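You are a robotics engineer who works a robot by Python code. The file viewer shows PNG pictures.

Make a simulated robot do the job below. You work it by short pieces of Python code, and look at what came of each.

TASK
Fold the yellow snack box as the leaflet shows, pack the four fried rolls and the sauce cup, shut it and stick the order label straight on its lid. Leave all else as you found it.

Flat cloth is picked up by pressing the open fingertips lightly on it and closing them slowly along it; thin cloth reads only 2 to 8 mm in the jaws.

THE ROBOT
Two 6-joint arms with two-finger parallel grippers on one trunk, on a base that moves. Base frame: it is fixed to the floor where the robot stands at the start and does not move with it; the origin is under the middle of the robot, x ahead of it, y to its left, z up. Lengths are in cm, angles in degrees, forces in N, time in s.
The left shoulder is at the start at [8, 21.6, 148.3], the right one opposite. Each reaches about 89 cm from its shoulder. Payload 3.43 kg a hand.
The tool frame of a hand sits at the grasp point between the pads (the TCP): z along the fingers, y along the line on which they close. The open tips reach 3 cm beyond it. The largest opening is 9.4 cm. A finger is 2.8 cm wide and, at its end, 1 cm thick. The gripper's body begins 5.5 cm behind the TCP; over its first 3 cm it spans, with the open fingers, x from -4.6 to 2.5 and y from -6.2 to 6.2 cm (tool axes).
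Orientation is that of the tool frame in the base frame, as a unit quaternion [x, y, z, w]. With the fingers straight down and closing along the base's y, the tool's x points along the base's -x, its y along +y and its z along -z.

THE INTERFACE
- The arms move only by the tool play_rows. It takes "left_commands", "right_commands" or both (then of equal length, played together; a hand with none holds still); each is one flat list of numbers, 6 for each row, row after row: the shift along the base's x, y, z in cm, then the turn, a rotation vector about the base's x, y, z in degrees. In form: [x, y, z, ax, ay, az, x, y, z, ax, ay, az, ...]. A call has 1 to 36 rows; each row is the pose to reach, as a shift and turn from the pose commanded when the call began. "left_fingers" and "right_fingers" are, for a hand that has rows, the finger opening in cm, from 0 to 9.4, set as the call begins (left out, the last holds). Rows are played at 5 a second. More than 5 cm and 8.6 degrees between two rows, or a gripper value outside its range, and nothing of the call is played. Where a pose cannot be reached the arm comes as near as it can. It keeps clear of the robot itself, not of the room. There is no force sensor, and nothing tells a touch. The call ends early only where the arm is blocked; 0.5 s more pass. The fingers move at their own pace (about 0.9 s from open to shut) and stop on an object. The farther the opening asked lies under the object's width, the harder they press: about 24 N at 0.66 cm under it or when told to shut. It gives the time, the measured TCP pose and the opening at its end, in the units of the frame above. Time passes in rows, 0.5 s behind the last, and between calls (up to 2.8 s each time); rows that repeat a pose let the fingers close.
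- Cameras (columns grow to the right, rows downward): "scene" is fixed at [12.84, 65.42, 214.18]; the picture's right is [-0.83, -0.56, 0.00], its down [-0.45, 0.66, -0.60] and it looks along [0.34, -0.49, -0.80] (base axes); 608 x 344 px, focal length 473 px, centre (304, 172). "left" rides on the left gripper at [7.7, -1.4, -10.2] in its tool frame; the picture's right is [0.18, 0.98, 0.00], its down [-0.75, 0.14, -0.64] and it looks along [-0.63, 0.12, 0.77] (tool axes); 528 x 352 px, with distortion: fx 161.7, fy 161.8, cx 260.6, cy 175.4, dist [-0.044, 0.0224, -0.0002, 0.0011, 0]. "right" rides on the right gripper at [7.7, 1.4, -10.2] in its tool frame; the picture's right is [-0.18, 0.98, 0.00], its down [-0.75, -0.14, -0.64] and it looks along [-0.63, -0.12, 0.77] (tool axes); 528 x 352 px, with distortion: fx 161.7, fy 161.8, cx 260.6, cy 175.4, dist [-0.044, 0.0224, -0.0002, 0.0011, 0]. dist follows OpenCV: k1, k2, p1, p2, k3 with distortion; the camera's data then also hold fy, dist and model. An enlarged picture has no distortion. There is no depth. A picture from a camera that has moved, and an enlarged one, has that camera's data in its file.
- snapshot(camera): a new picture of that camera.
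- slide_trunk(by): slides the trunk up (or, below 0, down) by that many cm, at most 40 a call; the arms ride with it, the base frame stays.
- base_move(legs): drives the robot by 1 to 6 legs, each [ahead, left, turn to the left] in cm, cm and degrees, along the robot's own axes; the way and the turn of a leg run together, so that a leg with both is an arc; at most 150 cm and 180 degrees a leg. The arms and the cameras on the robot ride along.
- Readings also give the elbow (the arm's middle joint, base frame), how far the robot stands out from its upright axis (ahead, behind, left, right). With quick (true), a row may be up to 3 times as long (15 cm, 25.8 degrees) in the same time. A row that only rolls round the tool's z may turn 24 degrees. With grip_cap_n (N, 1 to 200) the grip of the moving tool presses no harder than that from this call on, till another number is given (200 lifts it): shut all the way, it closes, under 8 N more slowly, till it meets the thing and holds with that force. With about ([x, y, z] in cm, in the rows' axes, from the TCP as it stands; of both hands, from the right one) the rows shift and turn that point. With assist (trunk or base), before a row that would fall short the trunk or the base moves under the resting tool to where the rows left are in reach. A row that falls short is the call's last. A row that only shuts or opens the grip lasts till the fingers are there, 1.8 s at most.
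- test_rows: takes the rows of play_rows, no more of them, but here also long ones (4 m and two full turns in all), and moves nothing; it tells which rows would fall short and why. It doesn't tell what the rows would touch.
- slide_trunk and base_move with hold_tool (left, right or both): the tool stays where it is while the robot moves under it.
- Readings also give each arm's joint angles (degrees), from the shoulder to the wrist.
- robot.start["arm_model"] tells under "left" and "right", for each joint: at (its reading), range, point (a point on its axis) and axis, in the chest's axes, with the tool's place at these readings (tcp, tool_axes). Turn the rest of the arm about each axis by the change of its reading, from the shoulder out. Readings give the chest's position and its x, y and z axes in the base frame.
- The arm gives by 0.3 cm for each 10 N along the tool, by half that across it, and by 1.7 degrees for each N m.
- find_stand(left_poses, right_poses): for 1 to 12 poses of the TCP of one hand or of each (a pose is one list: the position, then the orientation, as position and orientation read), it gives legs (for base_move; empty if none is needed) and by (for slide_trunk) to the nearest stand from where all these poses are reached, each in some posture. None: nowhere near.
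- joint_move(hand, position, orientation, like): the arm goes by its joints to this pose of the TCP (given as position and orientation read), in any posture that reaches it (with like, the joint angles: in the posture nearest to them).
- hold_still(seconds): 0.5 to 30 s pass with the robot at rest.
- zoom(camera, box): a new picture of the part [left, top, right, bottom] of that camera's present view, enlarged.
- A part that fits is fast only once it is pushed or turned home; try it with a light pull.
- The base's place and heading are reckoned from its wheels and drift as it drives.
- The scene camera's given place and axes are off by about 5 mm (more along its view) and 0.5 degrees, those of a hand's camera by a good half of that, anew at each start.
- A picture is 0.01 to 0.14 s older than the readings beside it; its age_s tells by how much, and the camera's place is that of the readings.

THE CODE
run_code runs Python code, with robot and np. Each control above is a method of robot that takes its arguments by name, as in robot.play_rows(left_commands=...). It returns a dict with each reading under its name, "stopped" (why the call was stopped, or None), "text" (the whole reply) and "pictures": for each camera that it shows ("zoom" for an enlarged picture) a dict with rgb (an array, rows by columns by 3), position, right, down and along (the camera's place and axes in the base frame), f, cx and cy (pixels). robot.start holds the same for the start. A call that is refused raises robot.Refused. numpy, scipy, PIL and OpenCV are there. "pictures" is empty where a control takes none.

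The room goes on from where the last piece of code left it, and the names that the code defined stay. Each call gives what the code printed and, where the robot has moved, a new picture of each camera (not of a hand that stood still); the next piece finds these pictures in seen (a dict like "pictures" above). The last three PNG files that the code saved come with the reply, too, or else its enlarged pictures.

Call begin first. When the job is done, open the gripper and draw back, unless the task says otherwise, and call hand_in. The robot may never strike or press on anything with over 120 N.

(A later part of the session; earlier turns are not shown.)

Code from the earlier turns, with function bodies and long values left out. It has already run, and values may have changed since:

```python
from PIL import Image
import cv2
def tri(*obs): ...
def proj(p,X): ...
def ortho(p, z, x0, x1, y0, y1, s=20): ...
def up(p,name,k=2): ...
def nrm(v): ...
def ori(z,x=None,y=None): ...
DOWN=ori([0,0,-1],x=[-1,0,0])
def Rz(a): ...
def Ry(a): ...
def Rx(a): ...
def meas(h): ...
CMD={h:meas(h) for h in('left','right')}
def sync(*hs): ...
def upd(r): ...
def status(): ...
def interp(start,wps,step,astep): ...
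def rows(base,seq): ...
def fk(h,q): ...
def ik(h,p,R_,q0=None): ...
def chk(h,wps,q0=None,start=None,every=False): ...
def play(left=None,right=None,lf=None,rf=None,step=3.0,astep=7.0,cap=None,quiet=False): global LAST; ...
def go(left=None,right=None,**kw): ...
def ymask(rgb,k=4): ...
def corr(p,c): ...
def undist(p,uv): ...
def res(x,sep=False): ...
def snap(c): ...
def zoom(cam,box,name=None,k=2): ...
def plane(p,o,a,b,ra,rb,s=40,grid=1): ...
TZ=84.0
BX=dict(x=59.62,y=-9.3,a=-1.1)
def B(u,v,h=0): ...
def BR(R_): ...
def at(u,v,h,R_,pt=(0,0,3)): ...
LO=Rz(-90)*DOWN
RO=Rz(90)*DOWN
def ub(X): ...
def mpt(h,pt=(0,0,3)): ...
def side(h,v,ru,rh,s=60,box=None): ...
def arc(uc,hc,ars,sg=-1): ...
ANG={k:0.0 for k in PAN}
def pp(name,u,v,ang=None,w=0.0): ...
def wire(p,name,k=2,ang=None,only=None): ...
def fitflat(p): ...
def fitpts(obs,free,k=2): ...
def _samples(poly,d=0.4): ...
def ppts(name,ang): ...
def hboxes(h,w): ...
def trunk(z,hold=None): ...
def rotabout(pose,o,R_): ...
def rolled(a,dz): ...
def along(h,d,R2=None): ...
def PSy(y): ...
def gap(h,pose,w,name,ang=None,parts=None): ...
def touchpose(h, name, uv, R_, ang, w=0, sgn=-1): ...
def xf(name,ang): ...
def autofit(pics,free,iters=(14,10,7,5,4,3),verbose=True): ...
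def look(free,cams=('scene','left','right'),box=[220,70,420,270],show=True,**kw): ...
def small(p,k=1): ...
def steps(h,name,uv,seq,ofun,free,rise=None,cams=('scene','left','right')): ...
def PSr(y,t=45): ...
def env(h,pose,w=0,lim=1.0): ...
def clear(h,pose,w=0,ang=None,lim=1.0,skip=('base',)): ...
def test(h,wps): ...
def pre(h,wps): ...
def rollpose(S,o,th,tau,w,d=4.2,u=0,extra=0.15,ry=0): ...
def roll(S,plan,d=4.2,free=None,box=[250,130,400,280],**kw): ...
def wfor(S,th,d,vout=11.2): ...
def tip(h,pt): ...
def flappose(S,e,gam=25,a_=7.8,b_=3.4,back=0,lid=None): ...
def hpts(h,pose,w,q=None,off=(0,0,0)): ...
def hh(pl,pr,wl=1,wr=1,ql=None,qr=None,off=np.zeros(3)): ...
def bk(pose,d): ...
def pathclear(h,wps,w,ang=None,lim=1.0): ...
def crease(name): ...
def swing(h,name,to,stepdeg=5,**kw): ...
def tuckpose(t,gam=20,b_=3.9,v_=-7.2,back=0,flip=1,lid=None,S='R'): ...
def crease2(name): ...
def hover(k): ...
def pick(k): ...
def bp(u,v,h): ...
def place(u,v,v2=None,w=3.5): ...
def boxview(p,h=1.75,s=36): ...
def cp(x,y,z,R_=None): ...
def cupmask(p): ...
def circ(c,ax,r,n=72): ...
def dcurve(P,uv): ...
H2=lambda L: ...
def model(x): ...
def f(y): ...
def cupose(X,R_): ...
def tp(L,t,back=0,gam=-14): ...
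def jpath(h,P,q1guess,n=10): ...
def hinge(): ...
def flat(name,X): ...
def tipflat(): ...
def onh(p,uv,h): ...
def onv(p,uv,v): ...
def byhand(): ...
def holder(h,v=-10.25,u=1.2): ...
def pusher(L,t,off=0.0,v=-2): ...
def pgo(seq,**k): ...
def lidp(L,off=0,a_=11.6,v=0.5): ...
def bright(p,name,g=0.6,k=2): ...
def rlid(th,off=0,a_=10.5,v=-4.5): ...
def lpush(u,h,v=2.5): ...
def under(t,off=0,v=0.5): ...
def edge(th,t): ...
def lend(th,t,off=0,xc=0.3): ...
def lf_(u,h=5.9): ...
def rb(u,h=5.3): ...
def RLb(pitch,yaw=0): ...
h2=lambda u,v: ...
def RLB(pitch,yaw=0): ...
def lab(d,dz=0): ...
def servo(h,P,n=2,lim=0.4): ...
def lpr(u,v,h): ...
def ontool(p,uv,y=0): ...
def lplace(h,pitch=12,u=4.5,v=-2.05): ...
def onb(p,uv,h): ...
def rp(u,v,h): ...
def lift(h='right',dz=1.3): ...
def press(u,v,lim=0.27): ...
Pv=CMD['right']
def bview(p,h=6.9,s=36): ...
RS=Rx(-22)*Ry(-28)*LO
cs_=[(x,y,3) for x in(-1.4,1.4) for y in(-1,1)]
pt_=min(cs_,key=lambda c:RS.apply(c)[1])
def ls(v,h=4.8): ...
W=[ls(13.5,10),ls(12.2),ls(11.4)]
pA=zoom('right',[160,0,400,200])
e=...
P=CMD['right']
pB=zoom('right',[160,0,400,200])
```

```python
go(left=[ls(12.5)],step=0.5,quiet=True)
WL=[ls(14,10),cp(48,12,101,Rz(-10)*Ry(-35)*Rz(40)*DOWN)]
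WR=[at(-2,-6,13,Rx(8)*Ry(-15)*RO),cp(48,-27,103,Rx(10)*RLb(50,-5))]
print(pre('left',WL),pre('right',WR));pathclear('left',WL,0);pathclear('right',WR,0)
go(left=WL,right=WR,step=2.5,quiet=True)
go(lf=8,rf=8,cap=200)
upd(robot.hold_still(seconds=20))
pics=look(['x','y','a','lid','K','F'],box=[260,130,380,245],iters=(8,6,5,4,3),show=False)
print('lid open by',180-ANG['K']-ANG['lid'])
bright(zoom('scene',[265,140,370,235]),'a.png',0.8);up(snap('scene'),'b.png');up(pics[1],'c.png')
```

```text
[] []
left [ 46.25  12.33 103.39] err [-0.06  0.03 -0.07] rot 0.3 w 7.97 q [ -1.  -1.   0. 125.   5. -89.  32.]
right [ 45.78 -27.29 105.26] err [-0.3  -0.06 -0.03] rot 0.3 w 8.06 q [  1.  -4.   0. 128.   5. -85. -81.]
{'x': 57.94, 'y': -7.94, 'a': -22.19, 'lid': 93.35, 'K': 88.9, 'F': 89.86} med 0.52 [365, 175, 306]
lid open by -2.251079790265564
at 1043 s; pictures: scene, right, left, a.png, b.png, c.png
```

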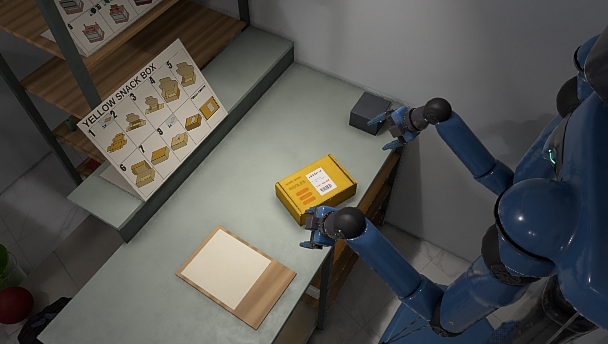

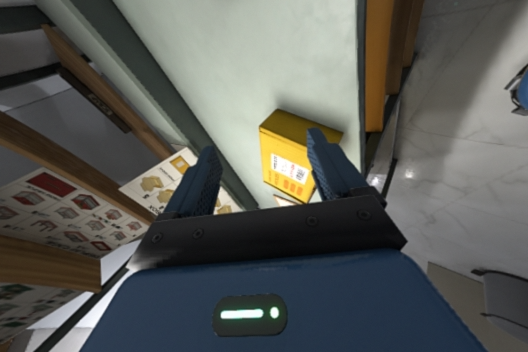

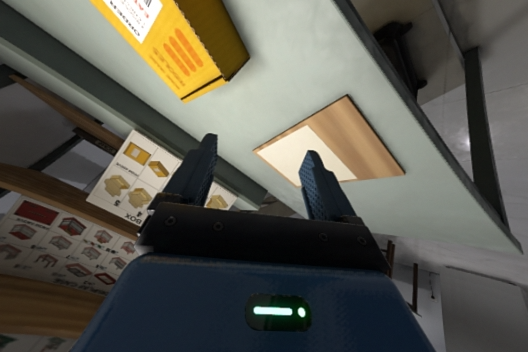

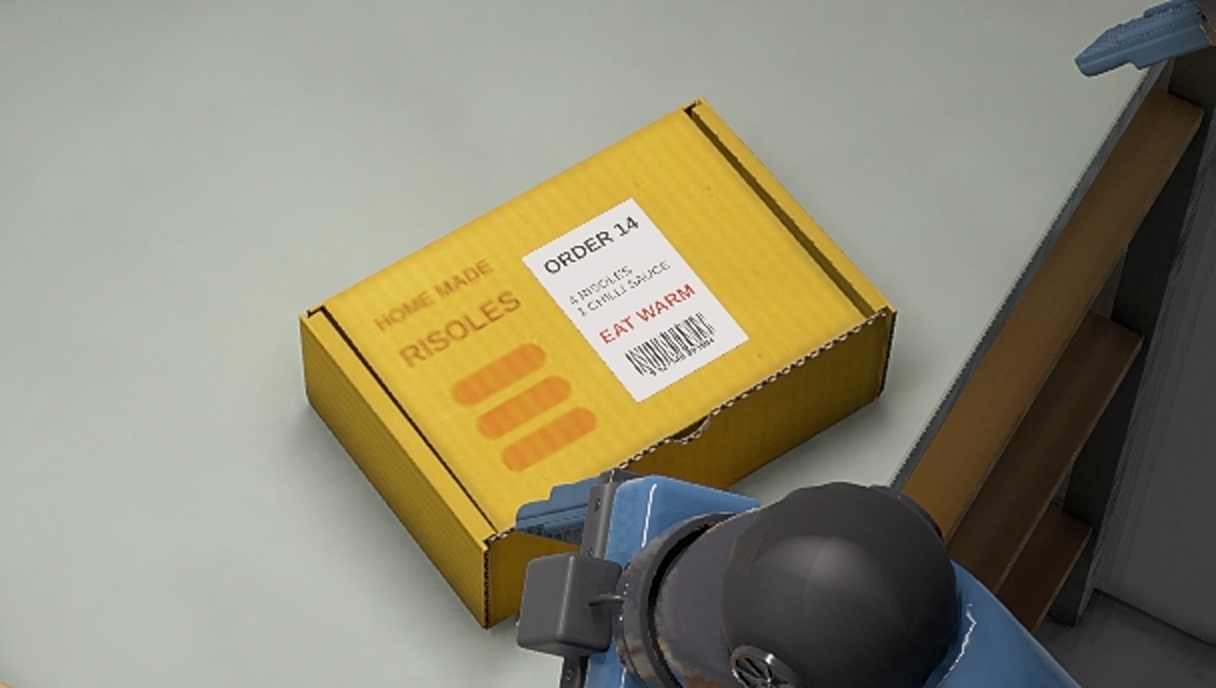

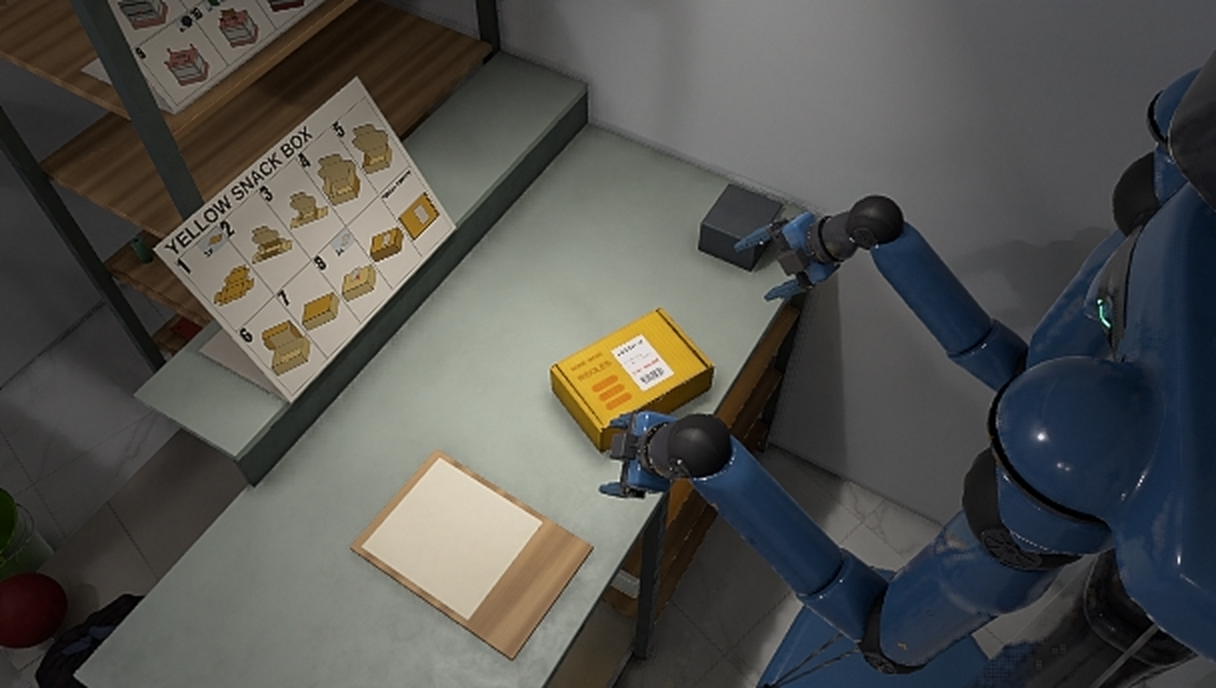

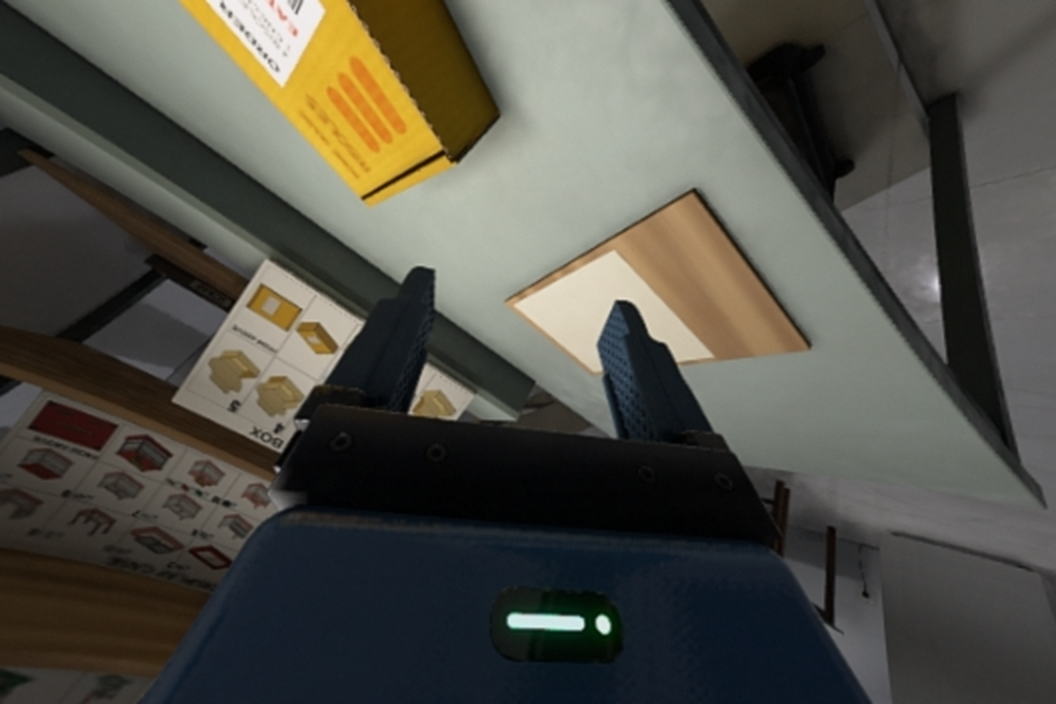

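```python
a=np.asarray(robot.start['pictures']['scene']['rgb']).astype(np.uint8);b=np.asarray(snap('scene')['rgb']).astype(np.uint8)
d=np.clip(np.abs(a.astype(int)-b.astype(int))*3,0,255).astype(np.uint8)
Image.fromarray(cv2.resize(a,None,fx=2,fy=2,interpolation=cv2.INTER_CUBIC)).save('a.png');Image.fromarray(cv2.resize(d,None,fx=2,fy=2)).save('b.png')
```

```text
at 1043 s; pictures: a.png, b.png
```

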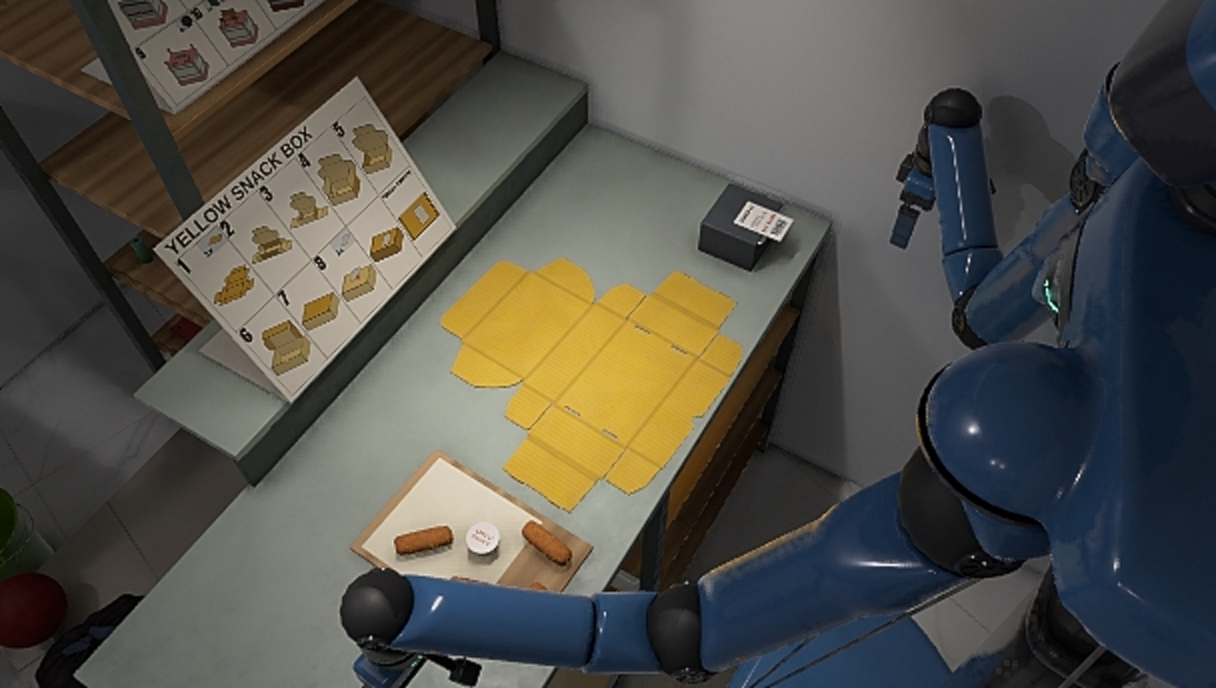

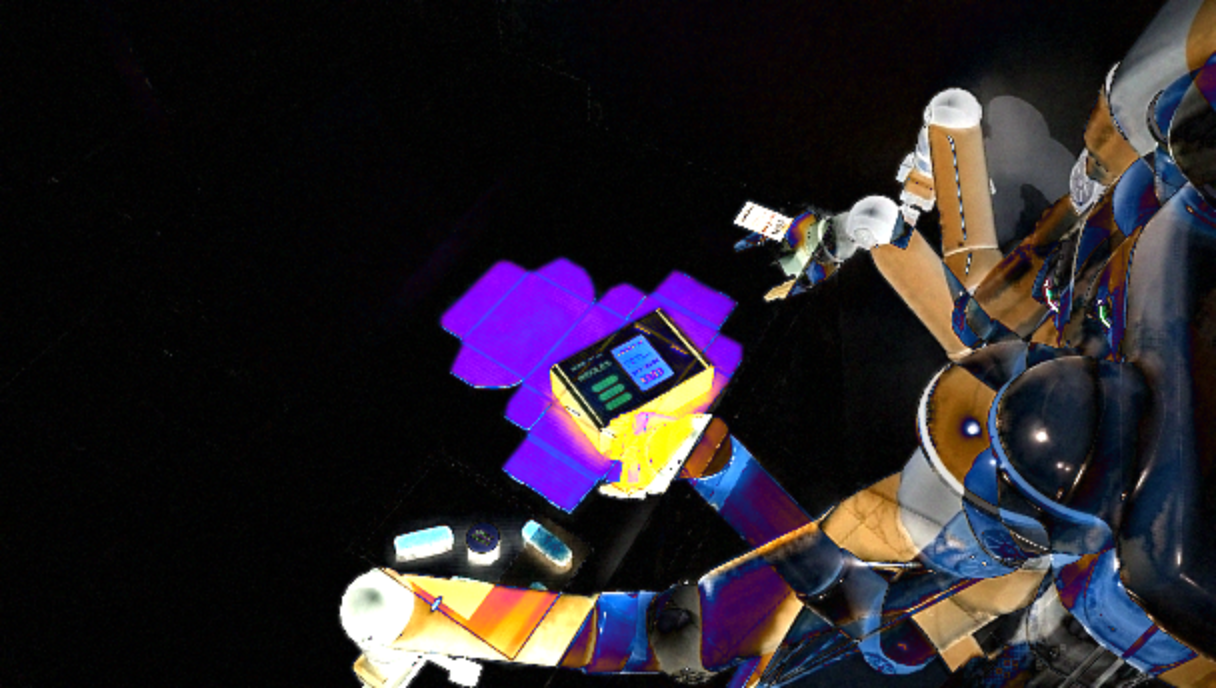

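Request:
hand_in()

```text
Handed in.
```

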